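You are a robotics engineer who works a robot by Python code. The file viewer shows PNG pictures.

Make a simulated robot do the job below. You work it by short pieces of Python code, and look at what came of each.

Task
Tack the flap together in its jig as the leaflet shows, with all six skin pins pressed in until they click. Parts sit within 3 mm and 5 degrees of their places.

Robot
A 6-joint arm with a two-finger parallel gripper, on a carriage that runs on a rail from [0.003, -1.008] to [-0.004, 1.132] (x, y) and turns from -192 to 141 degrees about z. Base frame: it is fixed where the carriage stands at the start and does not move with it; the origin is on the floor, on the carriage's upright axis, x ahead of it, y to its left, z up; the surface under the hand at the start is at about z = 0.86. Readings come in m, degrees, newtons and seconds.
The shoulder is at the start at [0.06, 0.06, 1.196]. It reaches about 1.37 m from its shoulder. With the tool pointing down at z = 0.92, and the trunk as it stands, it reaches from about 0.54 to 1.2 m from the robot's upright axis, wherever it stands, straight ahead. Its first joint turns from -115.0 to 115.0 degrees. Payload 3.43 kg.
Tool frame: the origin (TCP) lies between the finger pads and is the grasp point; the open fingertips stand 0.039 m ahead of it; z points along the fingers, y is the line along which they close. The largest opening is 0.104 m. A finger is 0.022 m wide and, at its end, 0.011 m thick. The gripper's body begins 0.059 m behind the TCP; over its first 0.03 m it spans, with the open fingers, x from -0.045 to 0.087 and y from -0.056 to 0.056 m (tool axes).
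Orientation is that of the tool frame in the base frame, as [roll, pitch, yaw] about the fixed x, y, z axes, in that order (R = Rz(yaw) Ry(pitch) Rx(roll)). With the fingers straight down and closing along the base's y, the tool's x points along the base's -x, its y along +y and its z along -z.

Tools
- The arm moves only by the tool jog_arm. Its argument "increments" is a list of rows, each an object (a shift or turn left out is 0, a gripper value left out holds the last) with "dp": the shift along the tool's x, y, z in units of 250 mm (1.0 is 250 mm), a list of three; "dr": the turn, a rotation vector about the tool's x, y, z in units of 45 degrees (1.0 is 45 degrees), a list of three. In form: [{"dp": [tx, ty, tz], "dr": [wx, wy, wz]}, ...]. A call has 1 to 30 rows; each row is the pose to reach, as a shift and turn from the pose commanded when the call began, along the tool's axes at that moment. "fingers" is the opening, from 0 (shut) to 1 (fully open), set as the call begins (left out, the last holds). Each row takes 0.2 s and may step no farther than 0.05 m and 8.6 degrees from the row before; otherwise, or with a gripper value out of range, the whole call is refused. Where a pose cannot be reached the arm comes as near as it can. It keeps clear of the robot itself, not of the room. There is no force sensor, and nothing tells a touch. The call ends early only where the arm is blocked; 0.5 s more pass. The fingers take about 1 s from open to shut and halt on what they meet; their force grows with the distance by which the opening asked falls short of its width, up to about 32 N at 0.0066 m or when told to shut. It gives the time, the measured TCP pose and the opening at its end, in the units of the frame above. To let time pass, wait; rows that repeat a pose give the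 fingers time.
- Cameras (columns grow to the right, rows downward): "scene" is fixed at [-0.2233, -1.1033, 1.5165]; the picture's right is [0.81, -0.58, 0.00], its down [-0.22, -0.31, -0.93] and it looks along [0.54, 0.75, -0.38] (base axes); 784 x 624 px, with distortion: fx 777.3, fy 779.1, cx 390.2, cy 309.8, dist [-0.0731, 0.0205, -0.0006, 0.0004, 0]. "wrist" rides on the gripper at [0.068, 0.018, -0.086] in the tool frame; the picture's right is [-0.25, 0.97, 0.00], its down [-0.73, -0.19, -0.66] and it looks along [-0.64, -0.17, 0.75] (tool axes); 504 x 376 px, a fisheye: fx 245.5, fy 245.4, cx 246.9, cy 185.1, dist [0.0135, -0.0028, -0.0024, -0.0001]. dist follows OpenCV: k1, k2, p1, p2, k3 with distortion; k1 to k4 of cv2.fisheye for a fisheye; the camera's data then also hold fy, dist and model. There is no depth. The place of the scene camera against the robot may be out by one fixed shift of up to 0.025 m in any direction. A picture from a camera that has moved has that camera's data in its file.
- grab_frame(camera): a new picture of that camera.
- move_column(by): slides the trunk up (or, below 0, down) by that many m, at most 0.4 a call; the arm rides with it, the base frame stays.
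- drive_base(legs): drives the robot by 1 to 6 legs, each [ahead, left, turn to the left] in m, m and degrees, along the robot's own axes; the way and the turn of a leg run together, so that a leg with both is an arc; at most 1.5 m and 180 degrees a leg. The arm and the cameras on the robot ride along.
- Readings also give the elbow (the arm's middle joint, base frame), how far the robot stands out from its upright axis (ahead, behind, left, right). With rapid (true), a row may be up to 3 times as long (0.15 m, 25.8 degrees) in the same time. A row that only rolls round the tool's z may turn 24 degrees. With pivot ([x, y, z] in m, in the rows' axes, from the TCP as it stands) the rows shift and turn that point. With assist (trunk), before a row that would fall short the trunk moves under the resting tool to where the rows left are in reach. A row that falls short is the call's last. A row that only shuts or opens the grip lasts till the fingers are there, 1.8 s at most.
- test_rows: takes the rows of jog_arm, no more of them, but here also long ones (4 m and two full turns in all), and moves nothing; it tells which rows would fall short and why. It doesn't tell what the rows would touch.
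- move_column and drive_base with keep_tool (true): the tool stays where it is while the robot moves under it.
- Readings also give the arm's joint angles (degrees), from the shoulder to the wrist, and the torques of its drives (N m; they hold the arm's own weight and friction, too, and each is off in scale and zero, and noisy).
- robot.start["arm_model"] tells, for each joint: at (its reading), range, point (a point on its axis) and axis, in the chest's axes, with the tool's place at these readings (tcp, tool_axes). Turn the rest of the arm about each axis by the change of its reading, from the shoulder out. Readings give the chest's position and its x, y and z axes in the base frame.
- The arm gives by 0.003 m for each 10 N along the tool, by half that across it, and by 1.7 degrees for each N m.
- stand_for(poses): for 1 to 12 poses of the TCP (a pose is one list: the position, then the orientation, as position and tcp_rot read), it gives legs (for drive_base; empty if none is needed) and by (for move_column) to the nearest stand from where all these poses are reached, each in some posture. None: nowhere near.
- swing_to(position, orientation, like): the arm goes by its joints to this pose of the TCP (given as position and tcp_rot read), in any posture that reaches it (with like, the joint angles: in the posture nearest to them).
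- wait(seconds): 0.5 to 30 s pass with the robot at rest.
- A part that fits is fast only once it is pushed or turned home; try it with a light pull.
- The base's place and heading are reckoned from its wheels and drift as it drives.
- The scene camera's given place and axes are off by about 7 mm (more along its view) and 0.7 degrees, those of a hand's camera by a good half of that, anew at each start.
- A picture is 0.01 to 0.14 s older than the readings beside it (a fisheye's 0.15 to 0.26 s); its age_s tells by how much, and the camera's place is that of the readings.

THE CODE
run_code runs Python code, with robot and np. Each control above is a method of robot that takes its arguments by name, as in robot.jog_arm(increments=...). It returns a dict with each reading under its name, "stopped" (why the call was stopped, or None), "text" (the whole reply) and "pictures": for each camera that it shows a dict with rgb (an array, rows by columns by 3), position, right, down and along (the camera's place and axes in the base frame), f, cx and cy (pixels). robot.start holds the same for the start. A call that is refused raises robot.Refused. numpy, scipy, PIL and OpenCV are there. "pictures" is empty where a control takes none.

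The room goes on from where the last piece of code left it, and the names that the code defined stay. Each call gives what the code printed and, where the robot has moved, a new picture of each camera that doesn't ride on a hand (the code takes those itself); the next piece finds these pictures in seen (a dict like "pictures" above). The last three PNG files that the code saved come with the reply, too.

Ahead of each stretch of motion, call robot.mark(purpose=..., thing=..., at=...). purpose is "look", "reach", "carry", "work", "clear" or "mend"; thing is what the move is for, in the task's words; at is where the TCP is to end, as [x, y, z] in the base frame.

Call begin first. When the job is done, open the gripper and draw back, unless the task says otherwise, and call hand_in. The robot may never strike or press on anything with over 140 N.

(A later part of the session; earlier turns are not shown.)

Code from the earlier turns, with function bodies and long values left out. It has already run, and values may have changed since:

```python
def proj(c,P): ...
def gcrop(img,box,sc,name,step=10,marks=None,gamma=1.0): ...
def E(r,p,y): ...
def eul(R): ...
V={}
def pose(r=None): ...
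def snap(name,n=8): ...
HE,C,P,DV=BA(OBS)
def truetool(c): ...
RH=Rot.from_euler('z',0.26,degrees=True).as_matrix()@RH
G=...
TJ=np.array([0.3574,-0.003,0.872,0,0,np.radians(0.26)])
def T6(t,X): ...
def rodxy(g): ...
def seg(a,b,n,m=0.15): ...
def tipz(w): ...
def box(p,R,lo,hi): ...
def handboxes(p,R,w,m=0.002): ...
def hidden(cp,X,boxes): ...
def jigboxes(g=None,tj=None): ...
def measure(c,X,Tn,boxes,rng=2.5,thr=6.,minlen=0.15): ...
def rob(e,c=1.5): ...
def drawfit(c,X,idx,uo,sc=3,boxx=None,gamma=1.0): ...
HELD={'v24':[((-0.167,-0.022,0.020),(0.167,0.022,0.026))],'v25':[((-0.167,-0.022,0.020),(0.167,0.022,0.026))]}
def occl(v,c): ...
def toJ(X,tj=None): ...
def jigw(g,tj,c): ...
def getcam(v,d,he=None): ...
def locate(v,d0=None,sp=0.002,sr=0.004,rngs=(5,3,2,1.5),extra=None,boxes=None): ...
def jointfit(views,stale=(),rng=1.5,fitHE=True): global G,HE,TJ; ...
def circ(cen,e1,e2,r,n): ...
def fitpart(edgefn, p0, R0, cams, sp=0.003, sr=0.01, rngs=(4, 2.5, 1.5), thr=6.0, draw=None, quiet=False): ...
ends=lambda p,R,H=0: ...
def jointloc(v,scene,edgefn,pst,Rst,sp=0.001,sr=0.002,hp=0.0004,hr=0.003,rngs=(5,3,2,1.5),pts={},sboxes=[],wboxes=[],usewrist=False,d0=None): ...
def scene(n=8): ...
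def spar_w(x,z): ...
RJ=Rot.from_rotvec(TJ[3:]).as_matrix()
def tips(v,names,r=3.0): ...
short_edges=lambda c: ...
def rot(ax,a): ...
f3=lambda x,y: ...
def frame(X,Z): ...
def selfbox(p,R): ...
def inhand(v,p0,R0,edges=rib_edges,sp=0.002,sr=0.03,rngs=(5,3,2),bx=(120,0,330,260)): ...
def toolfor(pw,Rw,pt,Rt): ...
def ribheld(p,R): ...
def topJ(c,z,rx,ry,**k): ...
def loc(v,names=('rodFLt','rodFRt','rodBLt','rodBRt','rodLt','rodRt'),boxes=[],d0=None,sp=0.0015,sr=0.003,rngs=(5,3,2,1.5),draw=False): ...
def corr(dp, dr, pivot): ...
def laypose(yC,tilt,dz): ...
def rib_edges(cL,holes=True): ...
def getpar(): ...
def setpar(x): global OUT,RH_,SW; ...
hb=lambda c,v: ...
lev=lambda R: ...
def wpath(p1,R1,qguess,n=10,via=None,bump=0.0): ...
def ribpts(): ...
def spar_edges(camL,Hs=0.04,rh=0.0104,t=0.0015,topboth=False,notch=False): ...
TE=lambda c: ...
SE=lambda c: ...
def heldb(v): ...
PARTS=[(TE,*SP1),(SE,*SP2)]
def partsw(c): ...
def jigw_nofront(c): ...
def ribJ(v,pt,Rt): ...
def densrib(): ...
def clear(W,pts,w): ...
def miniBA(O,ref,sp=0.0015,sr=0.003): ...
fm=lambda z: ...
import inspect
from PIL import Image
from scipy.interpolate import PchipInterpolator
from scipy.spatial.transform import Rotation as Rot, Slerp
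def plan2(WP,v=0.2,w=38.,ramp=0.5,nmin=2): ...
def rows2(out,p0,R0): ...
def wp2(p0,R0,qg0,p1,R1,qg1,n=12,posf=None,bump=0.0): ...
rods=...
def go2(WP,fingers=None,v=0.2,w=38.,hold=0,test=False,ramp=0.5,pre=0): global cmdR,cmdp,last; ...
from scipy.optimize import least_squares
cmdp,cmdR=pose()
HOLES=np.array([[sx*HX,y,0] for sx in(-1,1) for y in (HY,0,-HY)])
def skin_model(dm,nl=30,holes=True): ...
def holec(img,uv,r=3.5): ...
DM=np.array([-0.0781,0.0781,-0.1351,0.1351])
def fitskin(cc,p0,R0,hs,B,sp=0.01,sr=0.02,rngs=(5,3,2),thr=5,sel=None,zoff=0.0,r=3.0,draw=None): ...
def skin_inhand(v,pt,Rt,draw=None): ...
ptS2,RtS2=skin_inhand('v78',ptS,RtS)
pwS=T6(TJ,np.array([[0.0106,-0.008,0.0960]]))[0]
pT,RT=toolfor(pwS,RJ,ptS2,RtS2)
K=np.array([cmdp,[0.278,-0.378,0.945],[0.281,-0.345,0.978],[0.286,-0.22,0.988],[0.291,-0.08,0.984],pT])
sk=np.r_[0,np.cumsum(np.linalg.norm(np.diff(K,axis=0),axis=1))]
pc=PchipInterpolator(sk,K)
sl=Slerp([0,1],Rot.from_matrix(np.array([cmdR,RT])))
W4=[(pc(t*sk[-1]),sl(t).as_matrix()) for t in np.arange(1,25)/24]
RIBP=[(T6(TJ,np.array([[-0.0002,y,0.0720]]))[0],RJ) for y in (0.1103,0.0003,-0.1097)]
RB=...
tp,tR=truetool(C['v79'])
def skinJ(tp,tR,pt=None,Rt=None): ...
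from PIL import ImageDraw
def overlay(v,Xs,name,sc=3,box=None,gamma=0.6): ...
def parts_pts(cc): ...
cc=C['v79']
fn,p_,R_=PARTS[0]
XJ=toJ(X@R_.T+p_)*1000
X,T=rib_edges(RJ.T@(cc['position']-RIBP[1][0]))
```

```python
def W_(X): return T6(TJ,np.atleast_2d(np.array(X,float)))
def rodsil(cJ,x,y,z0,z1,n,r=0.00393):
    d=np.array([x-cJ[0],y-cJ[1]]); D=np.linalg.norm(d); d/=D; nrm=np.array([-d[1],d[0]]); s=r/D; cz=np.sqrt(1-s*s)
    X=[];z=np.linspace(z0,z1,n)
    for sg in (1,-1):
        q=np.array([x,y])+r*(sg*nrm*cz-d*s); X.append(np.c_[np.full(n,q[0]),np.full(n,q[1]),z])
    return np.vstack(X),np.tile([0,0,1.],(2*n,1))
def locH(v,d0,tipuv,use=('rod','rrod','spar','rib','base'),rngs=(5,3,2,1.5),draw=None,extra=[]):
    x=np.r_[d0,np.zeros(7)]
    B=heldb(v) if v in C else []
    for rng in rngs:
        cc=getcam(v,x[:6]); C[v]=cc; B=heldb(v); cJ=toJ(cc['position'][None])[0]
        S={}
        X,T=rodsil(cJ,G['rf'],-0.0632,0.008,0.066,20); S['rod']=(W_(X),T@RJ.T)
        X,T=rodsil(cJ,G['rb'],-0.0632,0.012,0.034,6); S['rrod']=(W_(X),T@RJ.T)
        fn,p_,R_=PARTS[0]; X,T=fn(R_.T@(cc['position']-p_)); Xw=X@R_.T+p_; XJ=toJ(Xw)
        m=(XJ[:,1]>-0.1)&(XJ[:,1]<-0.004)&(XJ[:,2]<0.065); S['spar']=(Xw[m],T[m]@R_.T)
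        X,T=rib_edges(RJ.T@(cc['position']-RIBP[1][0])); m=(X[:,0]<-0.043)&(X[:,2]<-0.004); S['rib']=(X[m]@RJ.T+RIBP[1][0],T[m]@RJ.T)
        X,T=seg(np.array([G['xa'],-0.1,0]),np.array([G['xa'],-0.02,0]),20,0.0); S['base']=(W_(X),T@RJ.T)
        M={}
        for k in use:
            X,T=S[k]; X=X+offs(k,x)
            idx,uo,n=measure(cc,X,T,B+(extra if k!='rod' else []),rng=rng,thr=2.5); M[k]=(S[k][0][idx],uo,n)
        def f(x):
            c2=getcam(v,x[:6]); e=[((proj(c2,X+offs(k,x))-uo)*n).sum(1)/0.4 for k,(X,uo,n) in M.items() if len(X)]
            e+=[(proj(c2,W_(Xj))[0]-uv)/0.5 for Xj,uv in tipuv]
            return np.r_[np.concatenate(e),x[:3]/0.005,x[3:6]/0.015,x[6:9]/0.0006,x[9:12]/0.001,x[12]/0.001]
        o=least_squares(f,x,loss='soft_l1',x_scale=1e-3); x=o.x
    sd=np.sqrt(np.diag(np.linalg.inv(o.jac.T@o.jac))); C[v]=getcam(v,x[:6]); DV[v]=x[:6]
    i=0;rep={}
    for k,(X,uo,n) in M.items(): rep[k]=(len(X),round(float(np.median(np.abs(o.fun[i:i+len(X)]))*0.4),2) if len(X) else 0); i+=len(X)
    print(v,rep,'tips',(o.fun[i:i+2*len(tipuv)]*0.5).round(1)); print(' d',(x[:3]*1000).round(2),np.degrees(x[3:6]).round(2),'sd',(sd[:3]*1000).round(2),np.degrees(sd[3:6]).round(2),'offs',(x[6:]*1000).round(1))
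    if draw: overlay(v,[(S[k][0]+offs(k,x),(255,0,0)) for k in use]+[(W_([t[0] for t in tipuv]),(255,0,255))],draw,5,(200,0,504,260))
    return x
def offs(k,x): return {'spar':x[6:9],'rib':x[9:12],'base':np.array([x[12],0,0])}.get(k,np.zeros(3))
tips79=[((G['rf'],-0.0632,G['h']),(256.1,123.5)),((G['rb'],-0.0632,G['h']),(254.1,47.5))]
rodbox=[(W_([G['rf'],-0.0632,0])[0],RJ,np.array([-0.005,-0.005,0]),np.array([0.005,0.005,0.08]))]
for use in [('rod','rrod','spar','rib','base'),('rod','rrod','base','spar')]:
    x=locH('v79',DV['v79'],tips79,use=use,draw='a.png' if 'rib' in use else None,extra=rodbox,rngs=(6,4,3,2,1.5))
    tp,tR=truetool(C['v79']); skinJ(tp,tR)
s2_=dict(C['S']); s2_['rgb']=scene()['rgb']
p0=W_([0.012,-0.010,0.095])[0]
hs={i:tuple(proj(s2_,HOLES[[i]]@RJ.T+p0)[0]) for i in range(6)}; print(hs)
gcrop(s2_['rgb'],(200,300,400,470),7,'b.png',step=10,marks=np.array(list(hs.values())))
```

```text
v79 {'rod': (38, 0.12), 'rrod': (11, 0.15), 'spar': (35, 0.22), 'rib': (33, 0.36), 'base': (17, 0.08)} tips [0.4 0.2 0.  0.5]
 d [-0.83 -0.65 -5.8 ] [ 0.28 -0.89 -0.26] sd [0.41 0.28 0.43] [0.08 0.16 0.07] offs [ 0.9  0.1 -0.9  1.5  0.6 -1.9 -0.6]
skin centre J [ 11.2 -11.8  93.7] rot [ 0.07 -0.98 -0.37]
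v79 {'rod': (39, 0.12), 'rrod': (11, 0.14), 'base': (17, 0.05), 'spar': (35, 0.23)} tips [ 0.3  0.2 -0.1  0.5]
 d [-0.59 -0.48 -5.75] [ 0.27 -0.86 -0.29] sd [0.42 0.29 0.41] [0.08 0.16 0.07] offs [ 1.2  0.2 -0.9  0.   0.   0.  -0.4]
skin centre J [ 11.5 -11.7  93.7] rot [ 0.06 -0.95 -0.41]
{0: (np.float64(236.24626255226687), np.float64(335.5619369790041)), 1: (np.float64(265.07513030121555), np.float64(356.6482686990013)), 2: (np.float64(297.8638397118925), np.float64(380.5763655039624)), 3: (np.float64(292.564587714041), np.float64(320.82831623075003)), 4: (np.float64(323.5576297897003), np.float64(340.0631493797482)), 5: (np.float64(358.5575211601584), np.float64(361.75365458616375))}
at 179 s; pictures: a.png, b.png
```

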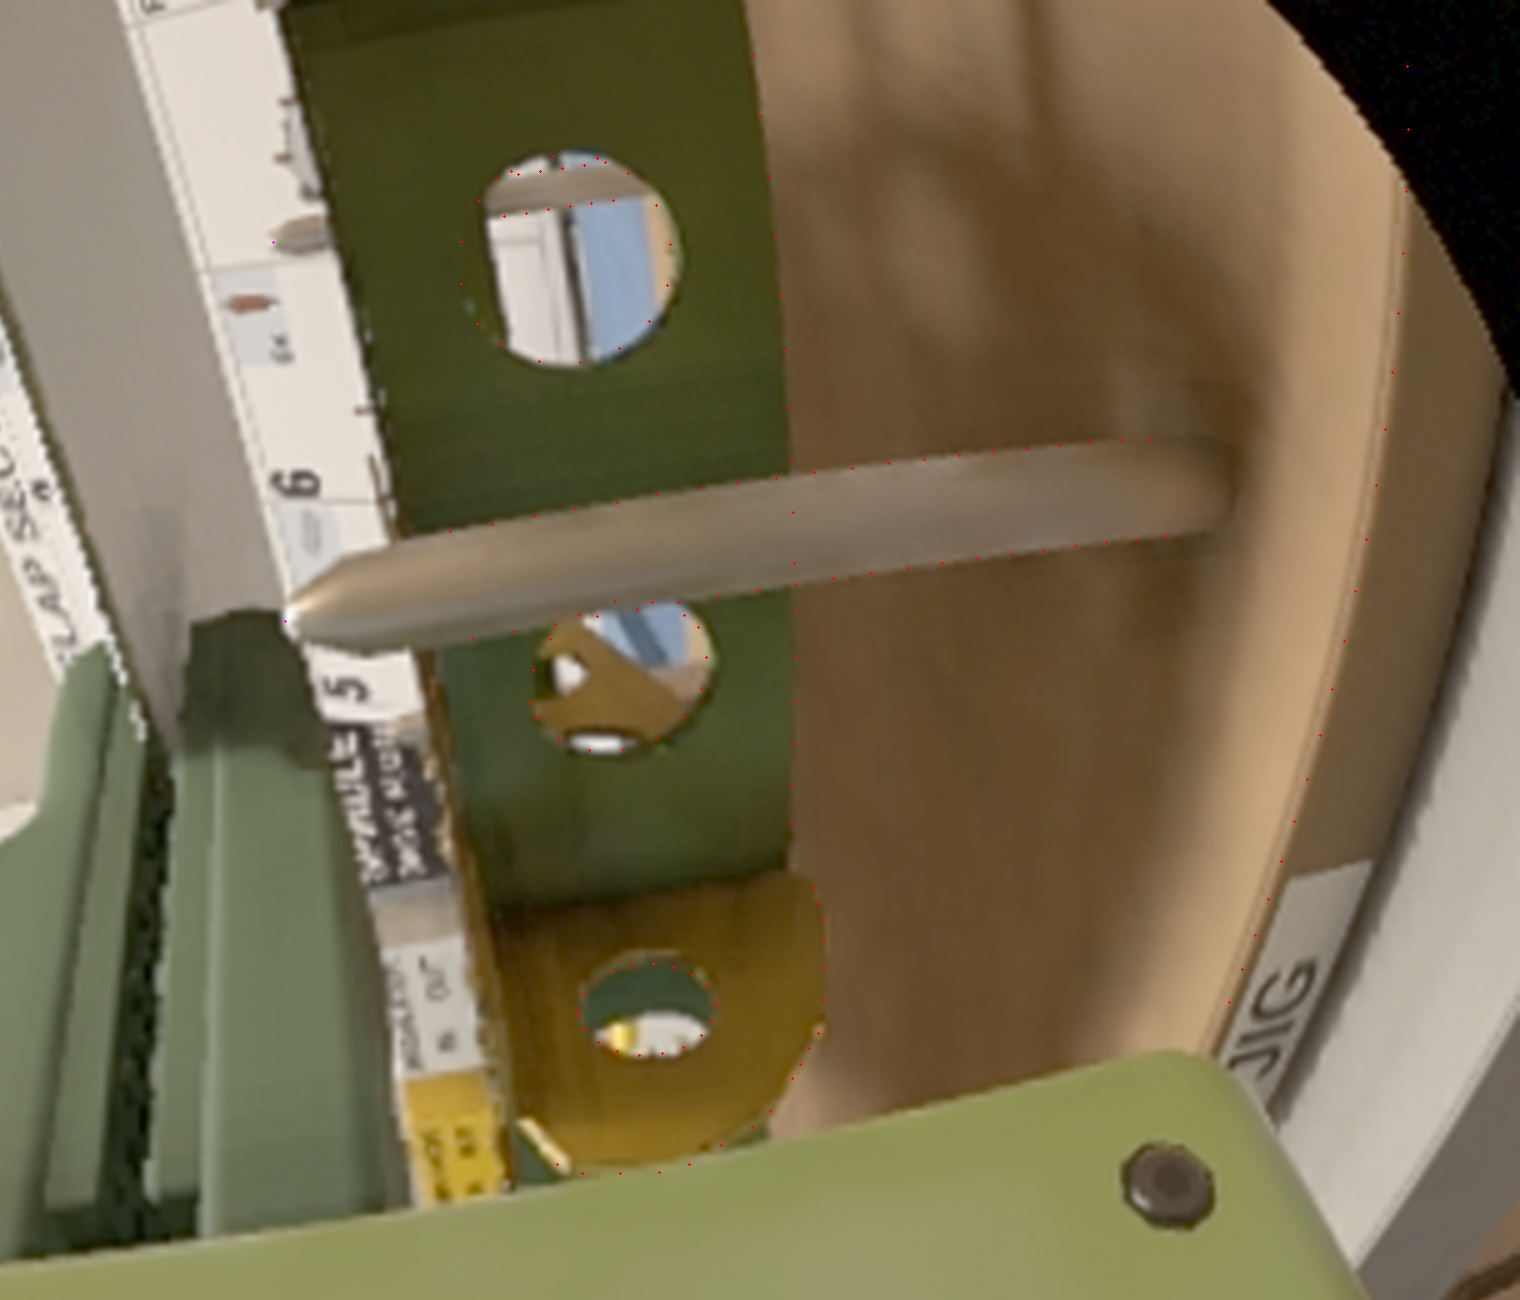

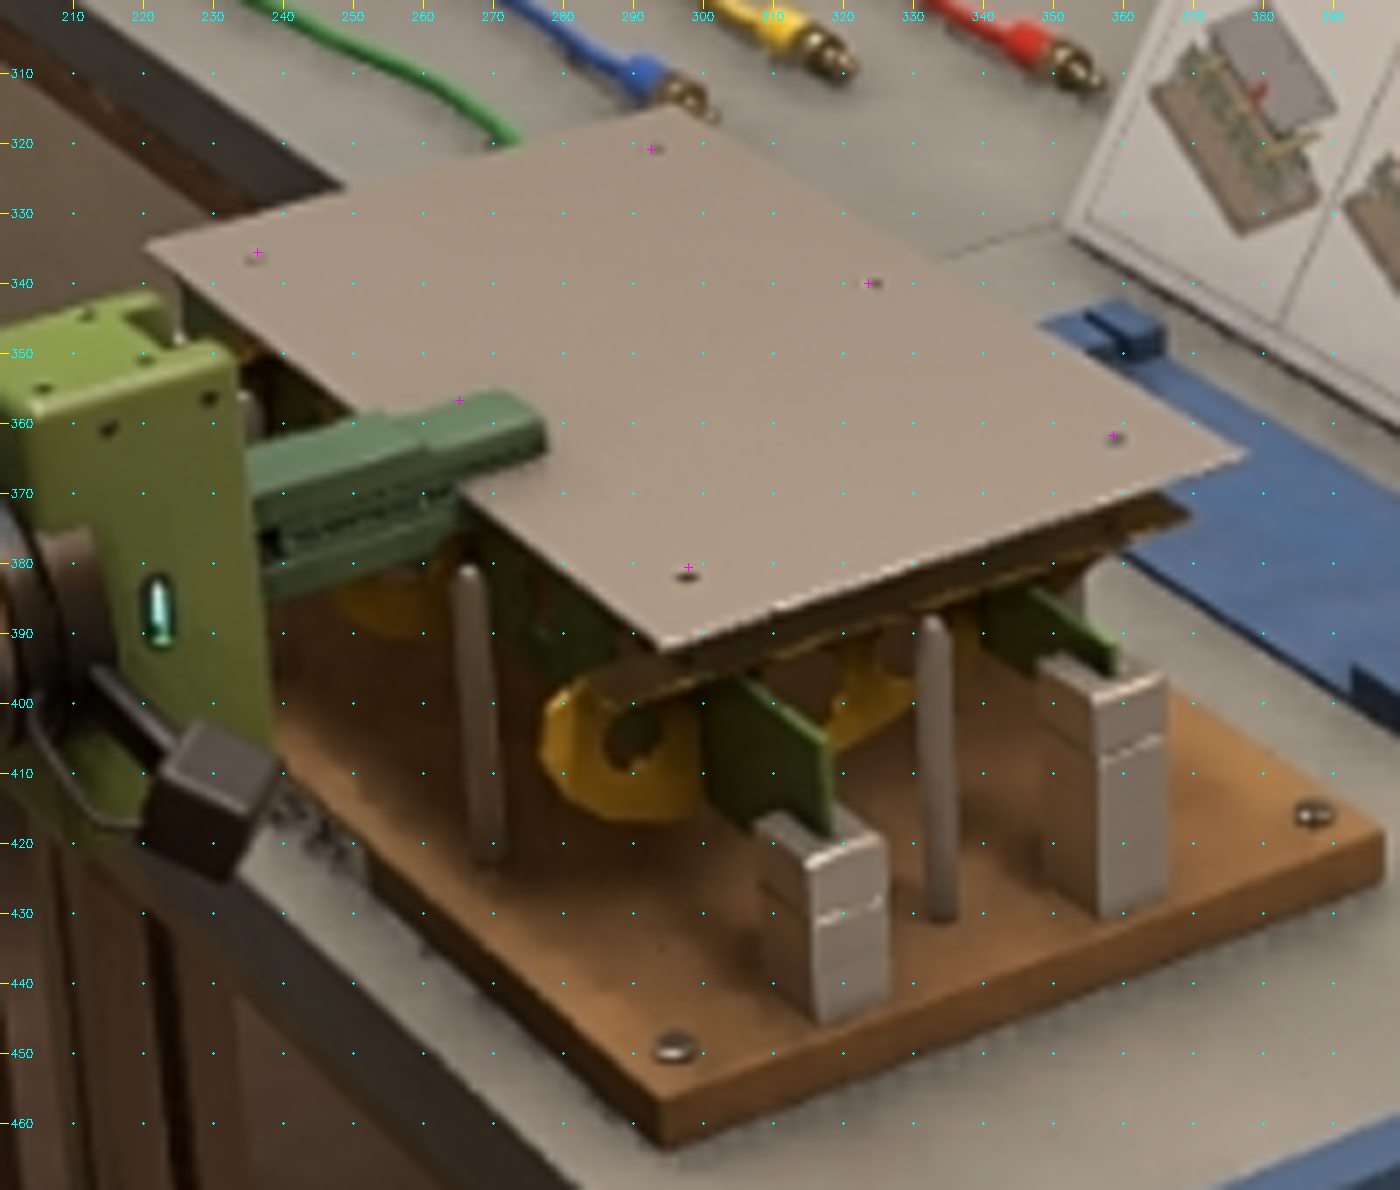

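```python
Bs=handboxes(*truetool(C['v79']),0.002,0.006)
hs={0:(235.8,336.5),2:(297.8,381.8),3:(293.3,320.8),4:(324.3,340),5:(359,362.2)}
p0=W_([0.0114,-0.0117,0.0944])[0]
pb,Rb=fitskin(s2_,p0,RJ@E(0.06,-0.95,-0.4),hs,Bs,sp=np.array([0.01,0.01,0.0003]),sr=np.array([0.004,0.004,0.02]),rngs=(3,2,1.5),r=2.5)
print(toJ(pb[None])*1000,eul(RJ.T@Rb))
pb,Rb=fitskin(s2_,p0,RJ@E(0.06,-0.95,-0.4),hs,Bs,sp=np.array([0.01,0.01,0.01]),sr=0.02,rngs=(3,2,1.5),r=2.5)
print(toJ(pb[None])*1000,eul(RJ.T@Rb))
# how well does the scene camera match the rods?
for nm,(x_,y_) in {'FR':(G['rf'],-0.0632),'R':(0.0006,-0.1484)}.items():
    cJ=toJ(s2_['position'][None])[0]; X,T=rodsil(cJ,x_,y_,0.01,0.06,10)
    idx,uo,n=measure(s2_,W_(X),T@RJ.T,[],rng=2,thr=3); e=((proj(s2_,W_(X)[idx])-uo)*n).sum(1)
    print(nm,(proj(s2_,W_(X)[idx])-uo)[:,0].round(2),'tip',proj(s2_,W_([x_,y_,G['h']])).round(1))
```

```text
n 167 p [ 0.3653 -0.0206  0.9697] eul [ 0.27 -1.1   0.16] sd [1.08 1.98 1.04] [0.07 0.09 0.08] res 0.31 holes [ 0.3 -0.2  0.3  0.5 -0.6 -0.1 -0.8  0.3  0.1  0.1]
[[  8.0049 -17.7178  97.2905]] [ 0.2569 -0.9501 -0.1013]
n 168 p [ 0.3617 -0.0271  0.9731] eul [ 0.12 -0.87  0.05] sd [1.09 2.03 1.06] [0.07 0.1  0.08] res 0.3 holes [ 0.  -0.4  0.1  0.4 -0.5 -0.  -0.5  0.3  0.4  0.2]
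[[  4.4405 -24.2412 100.7483]] [ 0.1025 -0.7177 -0.2118]
FR [-0.12 -0.25 -0.25 -0.12  0.   -0.12 -0.12 -0.12  0.12  0.   -0.25 -0.5  -0.5  -0.37 -0.12 -0.25 -0.37 -0.37  0.    0.  ] tip [[266.3 381.1]]
R [ 0.    0.    0.   -1.5  -1.37  0.12  0.    0.25  0.12 -0.12  0.    0.   -0.12 -0.25 -0.25 -0.12  0.25  0.12  0.    0.  ] tip [[332.7 388.3]]
at 179 s; pictures: none, as the robot has not moved
```

```python
piv=cmdp+cmdR@ptS2
p1,R1=corr([-0.7,3.8,-11.0],[-0.1,0.75,0.28],piv)
print((p1-cmdp)*1000)
r=go2([(p1,R1)],v=0.03,hold=3)
v=snap('v80'); HELD['v80']=HELD['v79']
cc=getcam('v80',DV['v79']); C['v80']=cc
tp_=[proj(cc,W_(t[0]))[0] for t in tips79]; print(tp_)
gcrop(V['v80']['rgb'],(190,20,300,160),9,'a.png',step=10,gamma=0.6,marks=np.array(tp_))
```

```text
[-0.5454  3.4314 -9.9609]
t 180.8 p [0.2927, -0.0383, 0.9586] rot [-90.2, 0.1, -89.6] w 0.0016 q [5.5, 78.0, 0.0, 127.6, 96.1, 92.7, 64.7] tau [0.75, -62.06, 0.14, 5.0, -0.77, 1.6, 0.0] chest [-0.0013, 0.542, 1.2963] stop None
   err mm [ 0.9 -1.8  0.6] deg [-0.  -0.  -0.1]
[array([222.6544, 122.2855]), array([238.6172,  47.1438])]
at 181 s; pictures: scene, a.png
```

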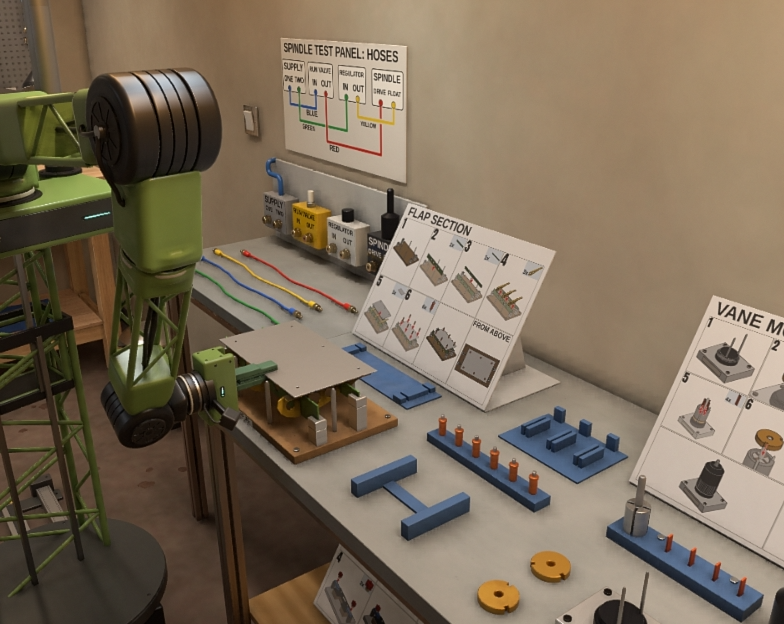

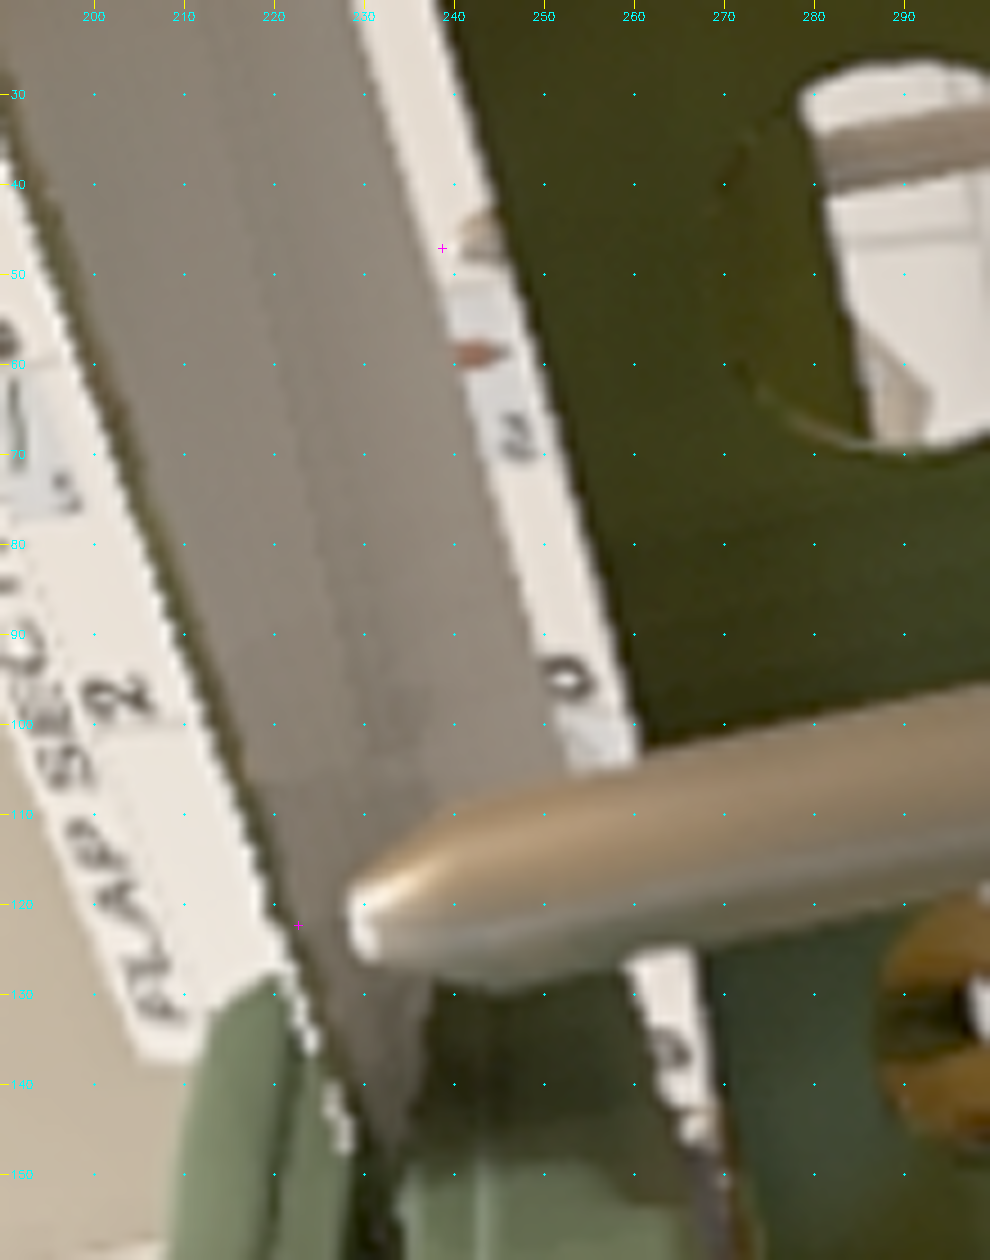

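```python
tips80=[((G['rf'],-0.0632,G['h']),(228.3,122.2)),((G['rb'],-0.0632,G['h']),(240.3,46.8))]
d0=DV['v79']+np.array([0,0,0.0023,0,0,0])
x=locH('v80',d0,tips80,extra=rodbox,rngs=(6,4,3,2,1.5))
tp,tR=truetool(C['v80']); print('true-reading',(tp-V['v80']['tp'])*1000)
ptS3,RtS3=skin_inhand('v80',ptS2,RtS2)
pw,Rw=skinJ(tp,tR,ptS3,RtS3)
def skin_scene(pw,Rw,B,ids=(0,2,3,4,5),zs=0.00002):
    s2_=dict(C['S']); s2_['rgb']=scene()['rgb']; p0=pw+[0,0,0.0007]
    hs={i:tuple(proj(s2_,HOLES[[i]]@Rw.T+p0)[0]) for i in ids}
    hu={i:holec(s2_['rgb'],uv,2.5) for i,uv in hs.items()}
    x=np.zeros(6)
    def PR(x): return p0+[x[0],x[1],0],Rot.from_rotvec(x[2:5]).as_matrix()@Rw
    for rng in (3,2,1.5):
        p,R=PR(x); X,T=skin_model(DM*(1+x[5]),60); idx,uo,n=measure(s2_,X@R.T+p,T@R.T,B,rng=rng,thr=5)
        def f(x):
            p,R=PR(x); X,T=skin_model(DM*(1+x[5]),60)
            return np.r_[((proj(s2_,X[idx]@R.T+p)-uo)*n).sum(1)/0.4,np.concatenate([(proj(s2_,HOLES[[i]]*(1+x[5])@R.T+p)[0]-uv)/0.3 for i,uv in hu.items()]),x[2:4]/0.003]
        o=least_squares(f,x,loss='soft_l1',x_scale=1e-3); x=o.x
    p,R=PR(x); print('scene: top centre J',(toJ(p[None])[0]*1000).round(1),eul(RJ.T@R).round(2),'scale',round(1+x[5],4),'n',len(idx))
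    return p,R
_=skin_scene(pw,Rw,handboxes(tp,tR,0.002,0.006))
```

```text
v80 {'rod': (40, 0.12), 'rrod': (11, 0.13), 'spar': (35, 0.27), 'rib': (36, 0.31), 'base': (18, 0.12)} tips [ 0.4  0.  -0.   0.1]
 d [-0.25 -1.02 -3.19] [ 0.15 -0.65 -0.21] sd [0.4  0.26 0.44] [0.07 0.15 0.06] offs [ 1.4  0.2 -1.2  1.   0.2 -2.  -0.6]
true-reading [-0.0065 -1.8895 -3.9941]
n 48 21 dz -0.02138187227954037 roll,pitch [-0.0365 -0.0067] res [-0.1 -0.1 -0.  -0.1 -0.9  0.3 -0.  -0.   0.2 -0.  -0.1  1. ]
skin centre J [10.9 -8.1 82.6] rot [0.03 0.09 0.08]
scene: top centre J [10.9 -8.  83.3] [0.13 0.1  0.16] scale 1.013 n 152
at 181 s; pictures: none, as the robot has not moved
```

```python
piv=cmdp+cmdR@ptS2
p1,R1=corr([-0.3,0,-11.5],[0,-0.1,-0.08],piv)
r=go2([(p1,R1)],v=0.02,hold=3)
v=snap('v81'); HELD['v81']=HELD['v79']
cc=getcam('v81',DV['v80']); C['v81']=cc
tp_=[proj(cc,W_(t[0]))[0] for t in tips79]; print(tp_)
gcrop(V['v81']['rgb'],(170,20,300,160),9,'a.png',step=10,gamma=0.6,marks=np.array(tp_))
gcrop(scene()['rgb'],(200,300,400,470),7,'b.png',step=10)
```

```text
t 182.7 p [0.2918, -0.038, 0.9463] rot [-90.2, 0.1, -89.6] w 0.0016 q [5.5, 79.0, 0.0, 126.8, 96.1, 92.8, 64.5] tau [0.65, -62.89, 0.88, 5.1, -0.65, 1.61, 0.06] chest [-0.0013, 0.542, 1.2963] stop None
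   err mm [ 0.3 -1.6 -0. ] deg [-0.   0.1 -0. ]
[array([203.137 , 128.1036]), array([230.293 ,  49.1699])]
at 183 s; pictures: scene, a.png, b.png
```

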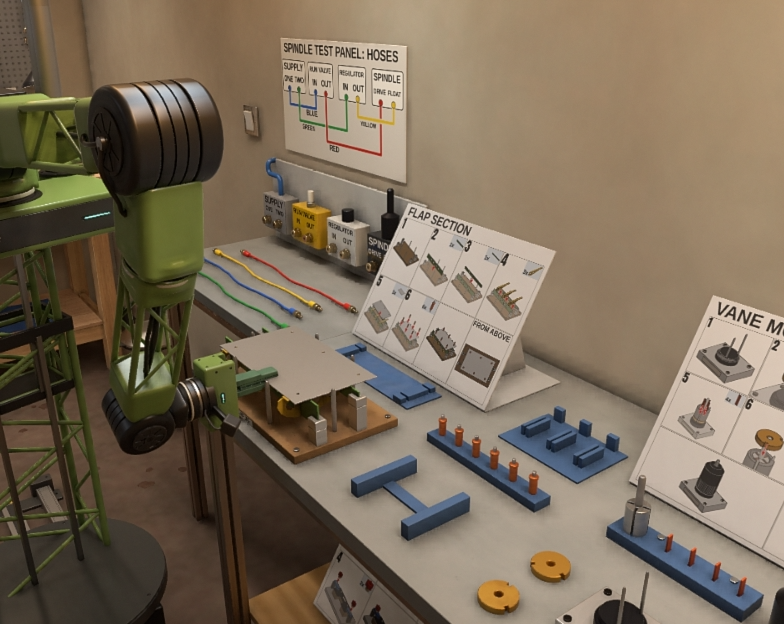

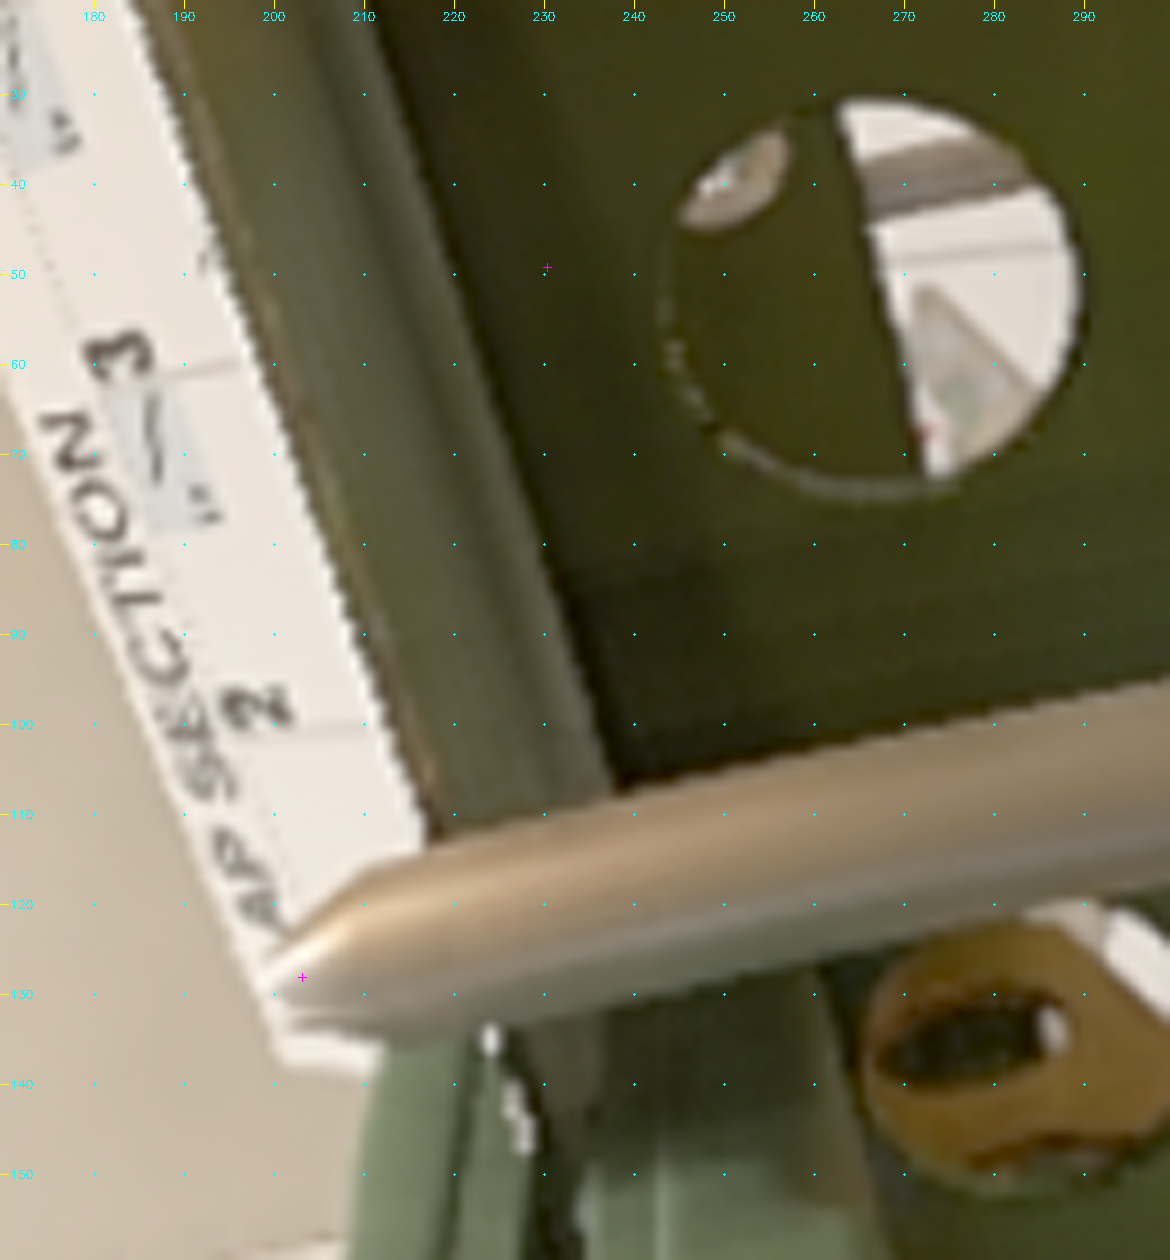

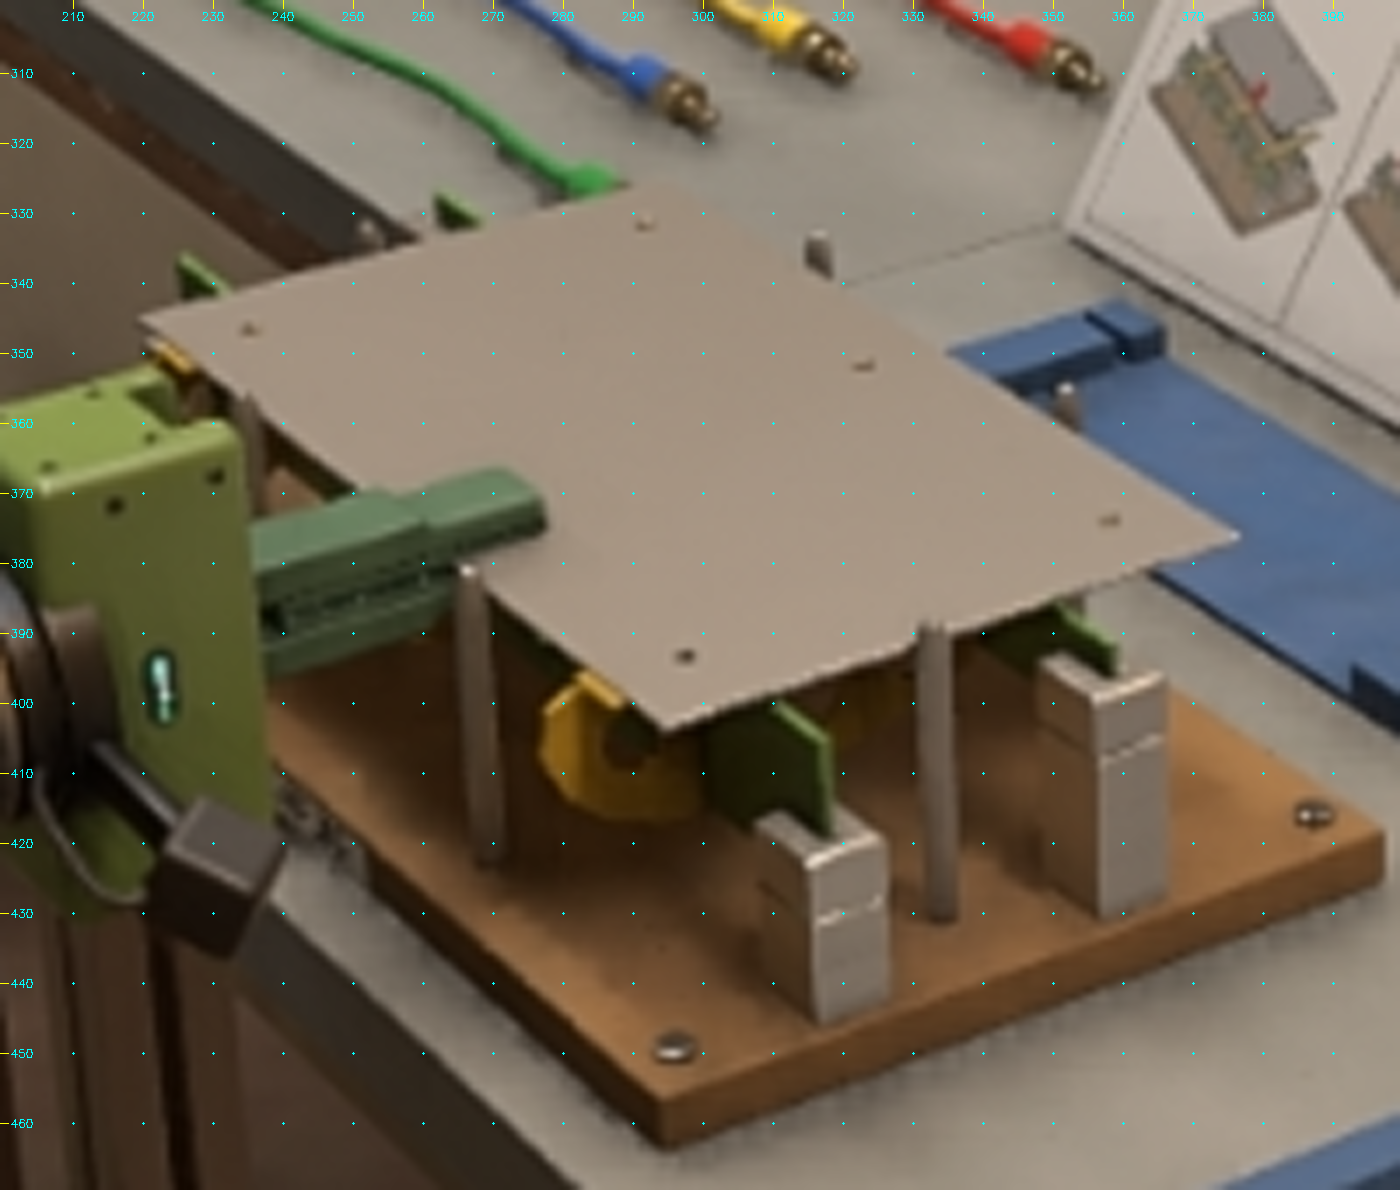

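```python
tips81=[((G['rf'],-0.0632,G['h']),(199.5,130.3))]
d0=DV['v80']+np.array([0,0,-0.001,0,0,0])
x=locH('v81',d0,tips81,extra=rodbox,rngs=(5,4,3,2,1.5),draw='a.png')
tp,tR=truetool(C['v81']); print('true-reading',(tp-V['v81']['tp'])*1000)
pw,Rw=skinJ(tp,tR,ptS3,RtS3)
_=skin_scene(pw,Rw,handboxes(tp,tR,0.002,0.006))
```

```text
v81 {'rod': (39, 0.12), 'rrod': (5, 0.17), 'spar': (33, 0.25), 'rib': (25, 0.23), 'base': (19, 0.12)} tips [ 0.1 -0.9]
 d [ 0.28 -0.84 -4.56] [ 0.3  -0.65 -0.22] sd [0.36 0.25 0.5 ] [0.09 0.24 0.08] offs [ 2.4  0.4 -1.1  0.1 -1.  -1.5  0. ]
true-reading [ 1.3687 -1.8517 -2.7771]
skin centre J [11.3 -7.7 71.5] rot [0.06 0.12 0.13]
scene: top centre J [10.8 -8.  72.2] [0.13 0.06 0.28] scale 1.0109 n 157
at 183 s; pictures: a.png
```

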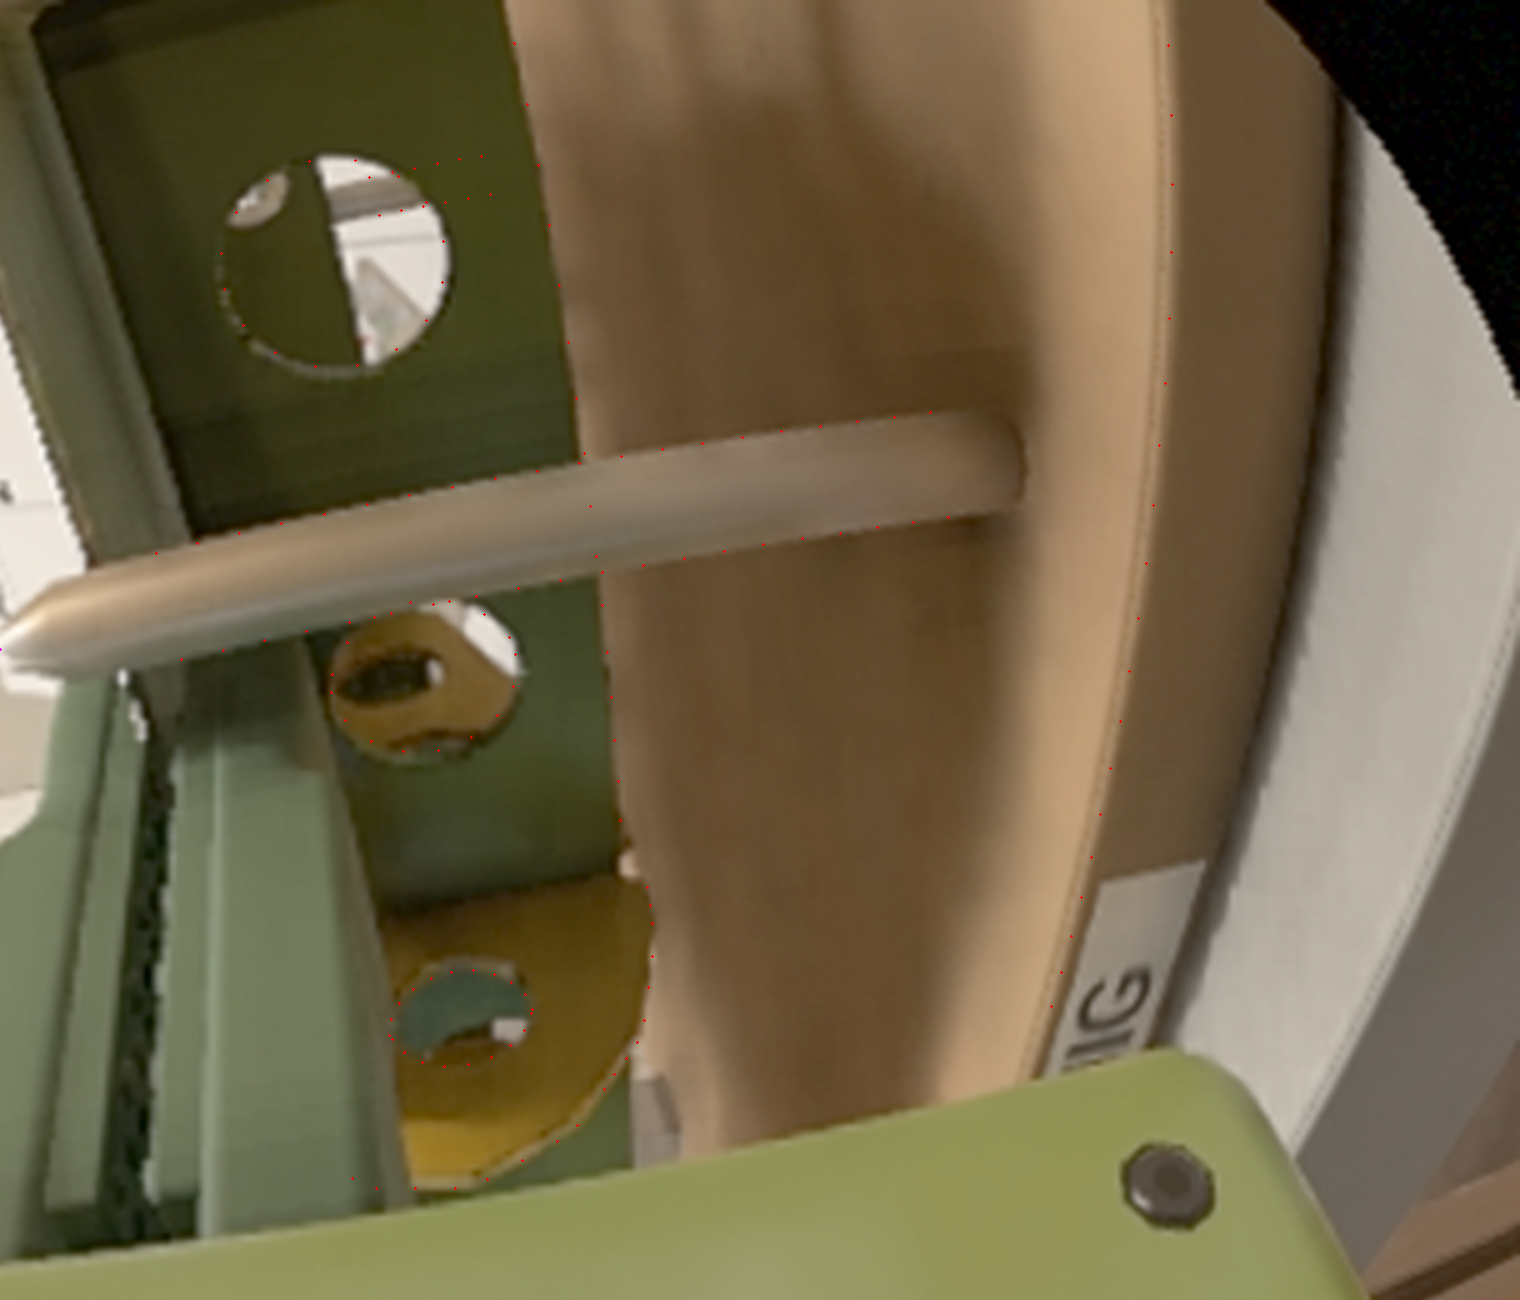

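```python
gcrop(V['v78']['rgb'],(225,15,300,155),8,'a.png',step=10,gamma=0.7)
gcrop(V['v45']['rgb'],(95,0,185,100),10,'b.png',step=10,gamma=0.8)
gcrop(V['v80']['rgb'],(232,48,256,70),30,'c.png',step=5)
```

```text
at 183 s; pictures: a.png, b.png, c.png
```

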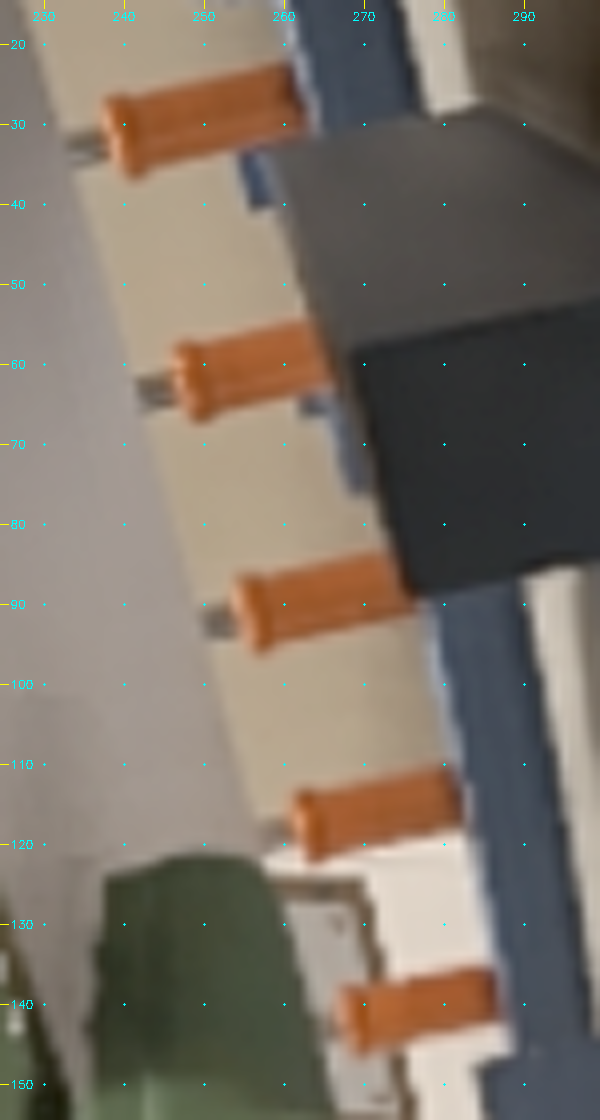

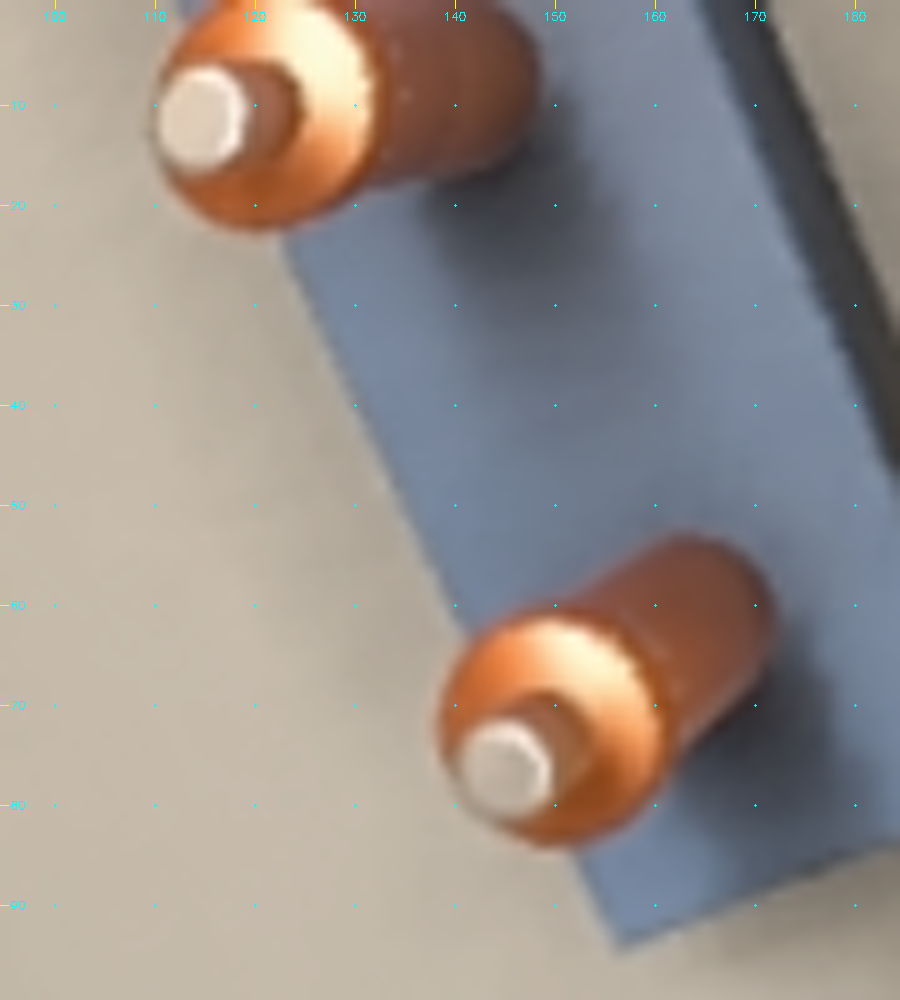

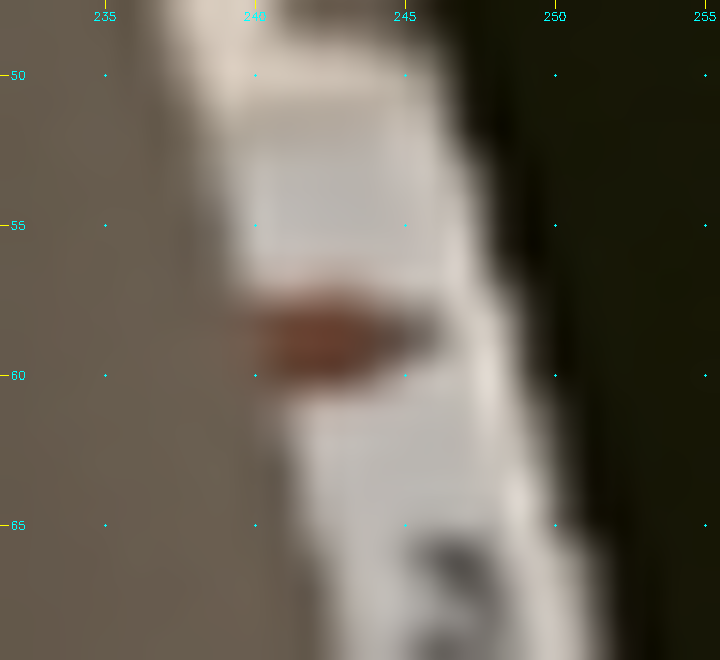

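```python
pr_=cmdp-cmdR[:,2]*0.045
robot.mark(purpose="clear",thing="skin",at=pr_.round(4).tolist())
r=go2([(pr_,cmdR)],fingers=0.11,v=0.07,pre=3,hold=2)
v=snap('v82')
gcrop(scene()['rgb'],(200,300,400,470),7,'b.png',step=10)
_=skin_scene(W_([0.0108,-0.008,0.0712])[0],RJ,handboxes(*pose(),0.012,0.006),ids=(0,1,2,3,4,5))
Image.fromarray(V['v82']['rgb']).resize((1512,1128),Image.LANCZOS).save('a.png')
```

```text
t 185.3 p [0.2462, -0.0377, 0.9462] rot [-90.0, 0.1, -89.4] w 0.0109 q [10.4, 79.1, 0.0, 127.1, 91.6, 90.6, 63.9] tau [0.43, -61.34, 0.44, 4.58, -0.54, 1.14, 0.05] chest [-0.0013, 0.5421, 1.2963] stop None
   err mm [-0.3 -0.9 -0.2] deg [-0.  -0.1  0.2]
scene: top centre J [10.6 -8.3 71.9] [ 0.04 -0.28  0.26] scale 1.0102 n 158
at 185 s; pictures: scene, b.png, a.png
```

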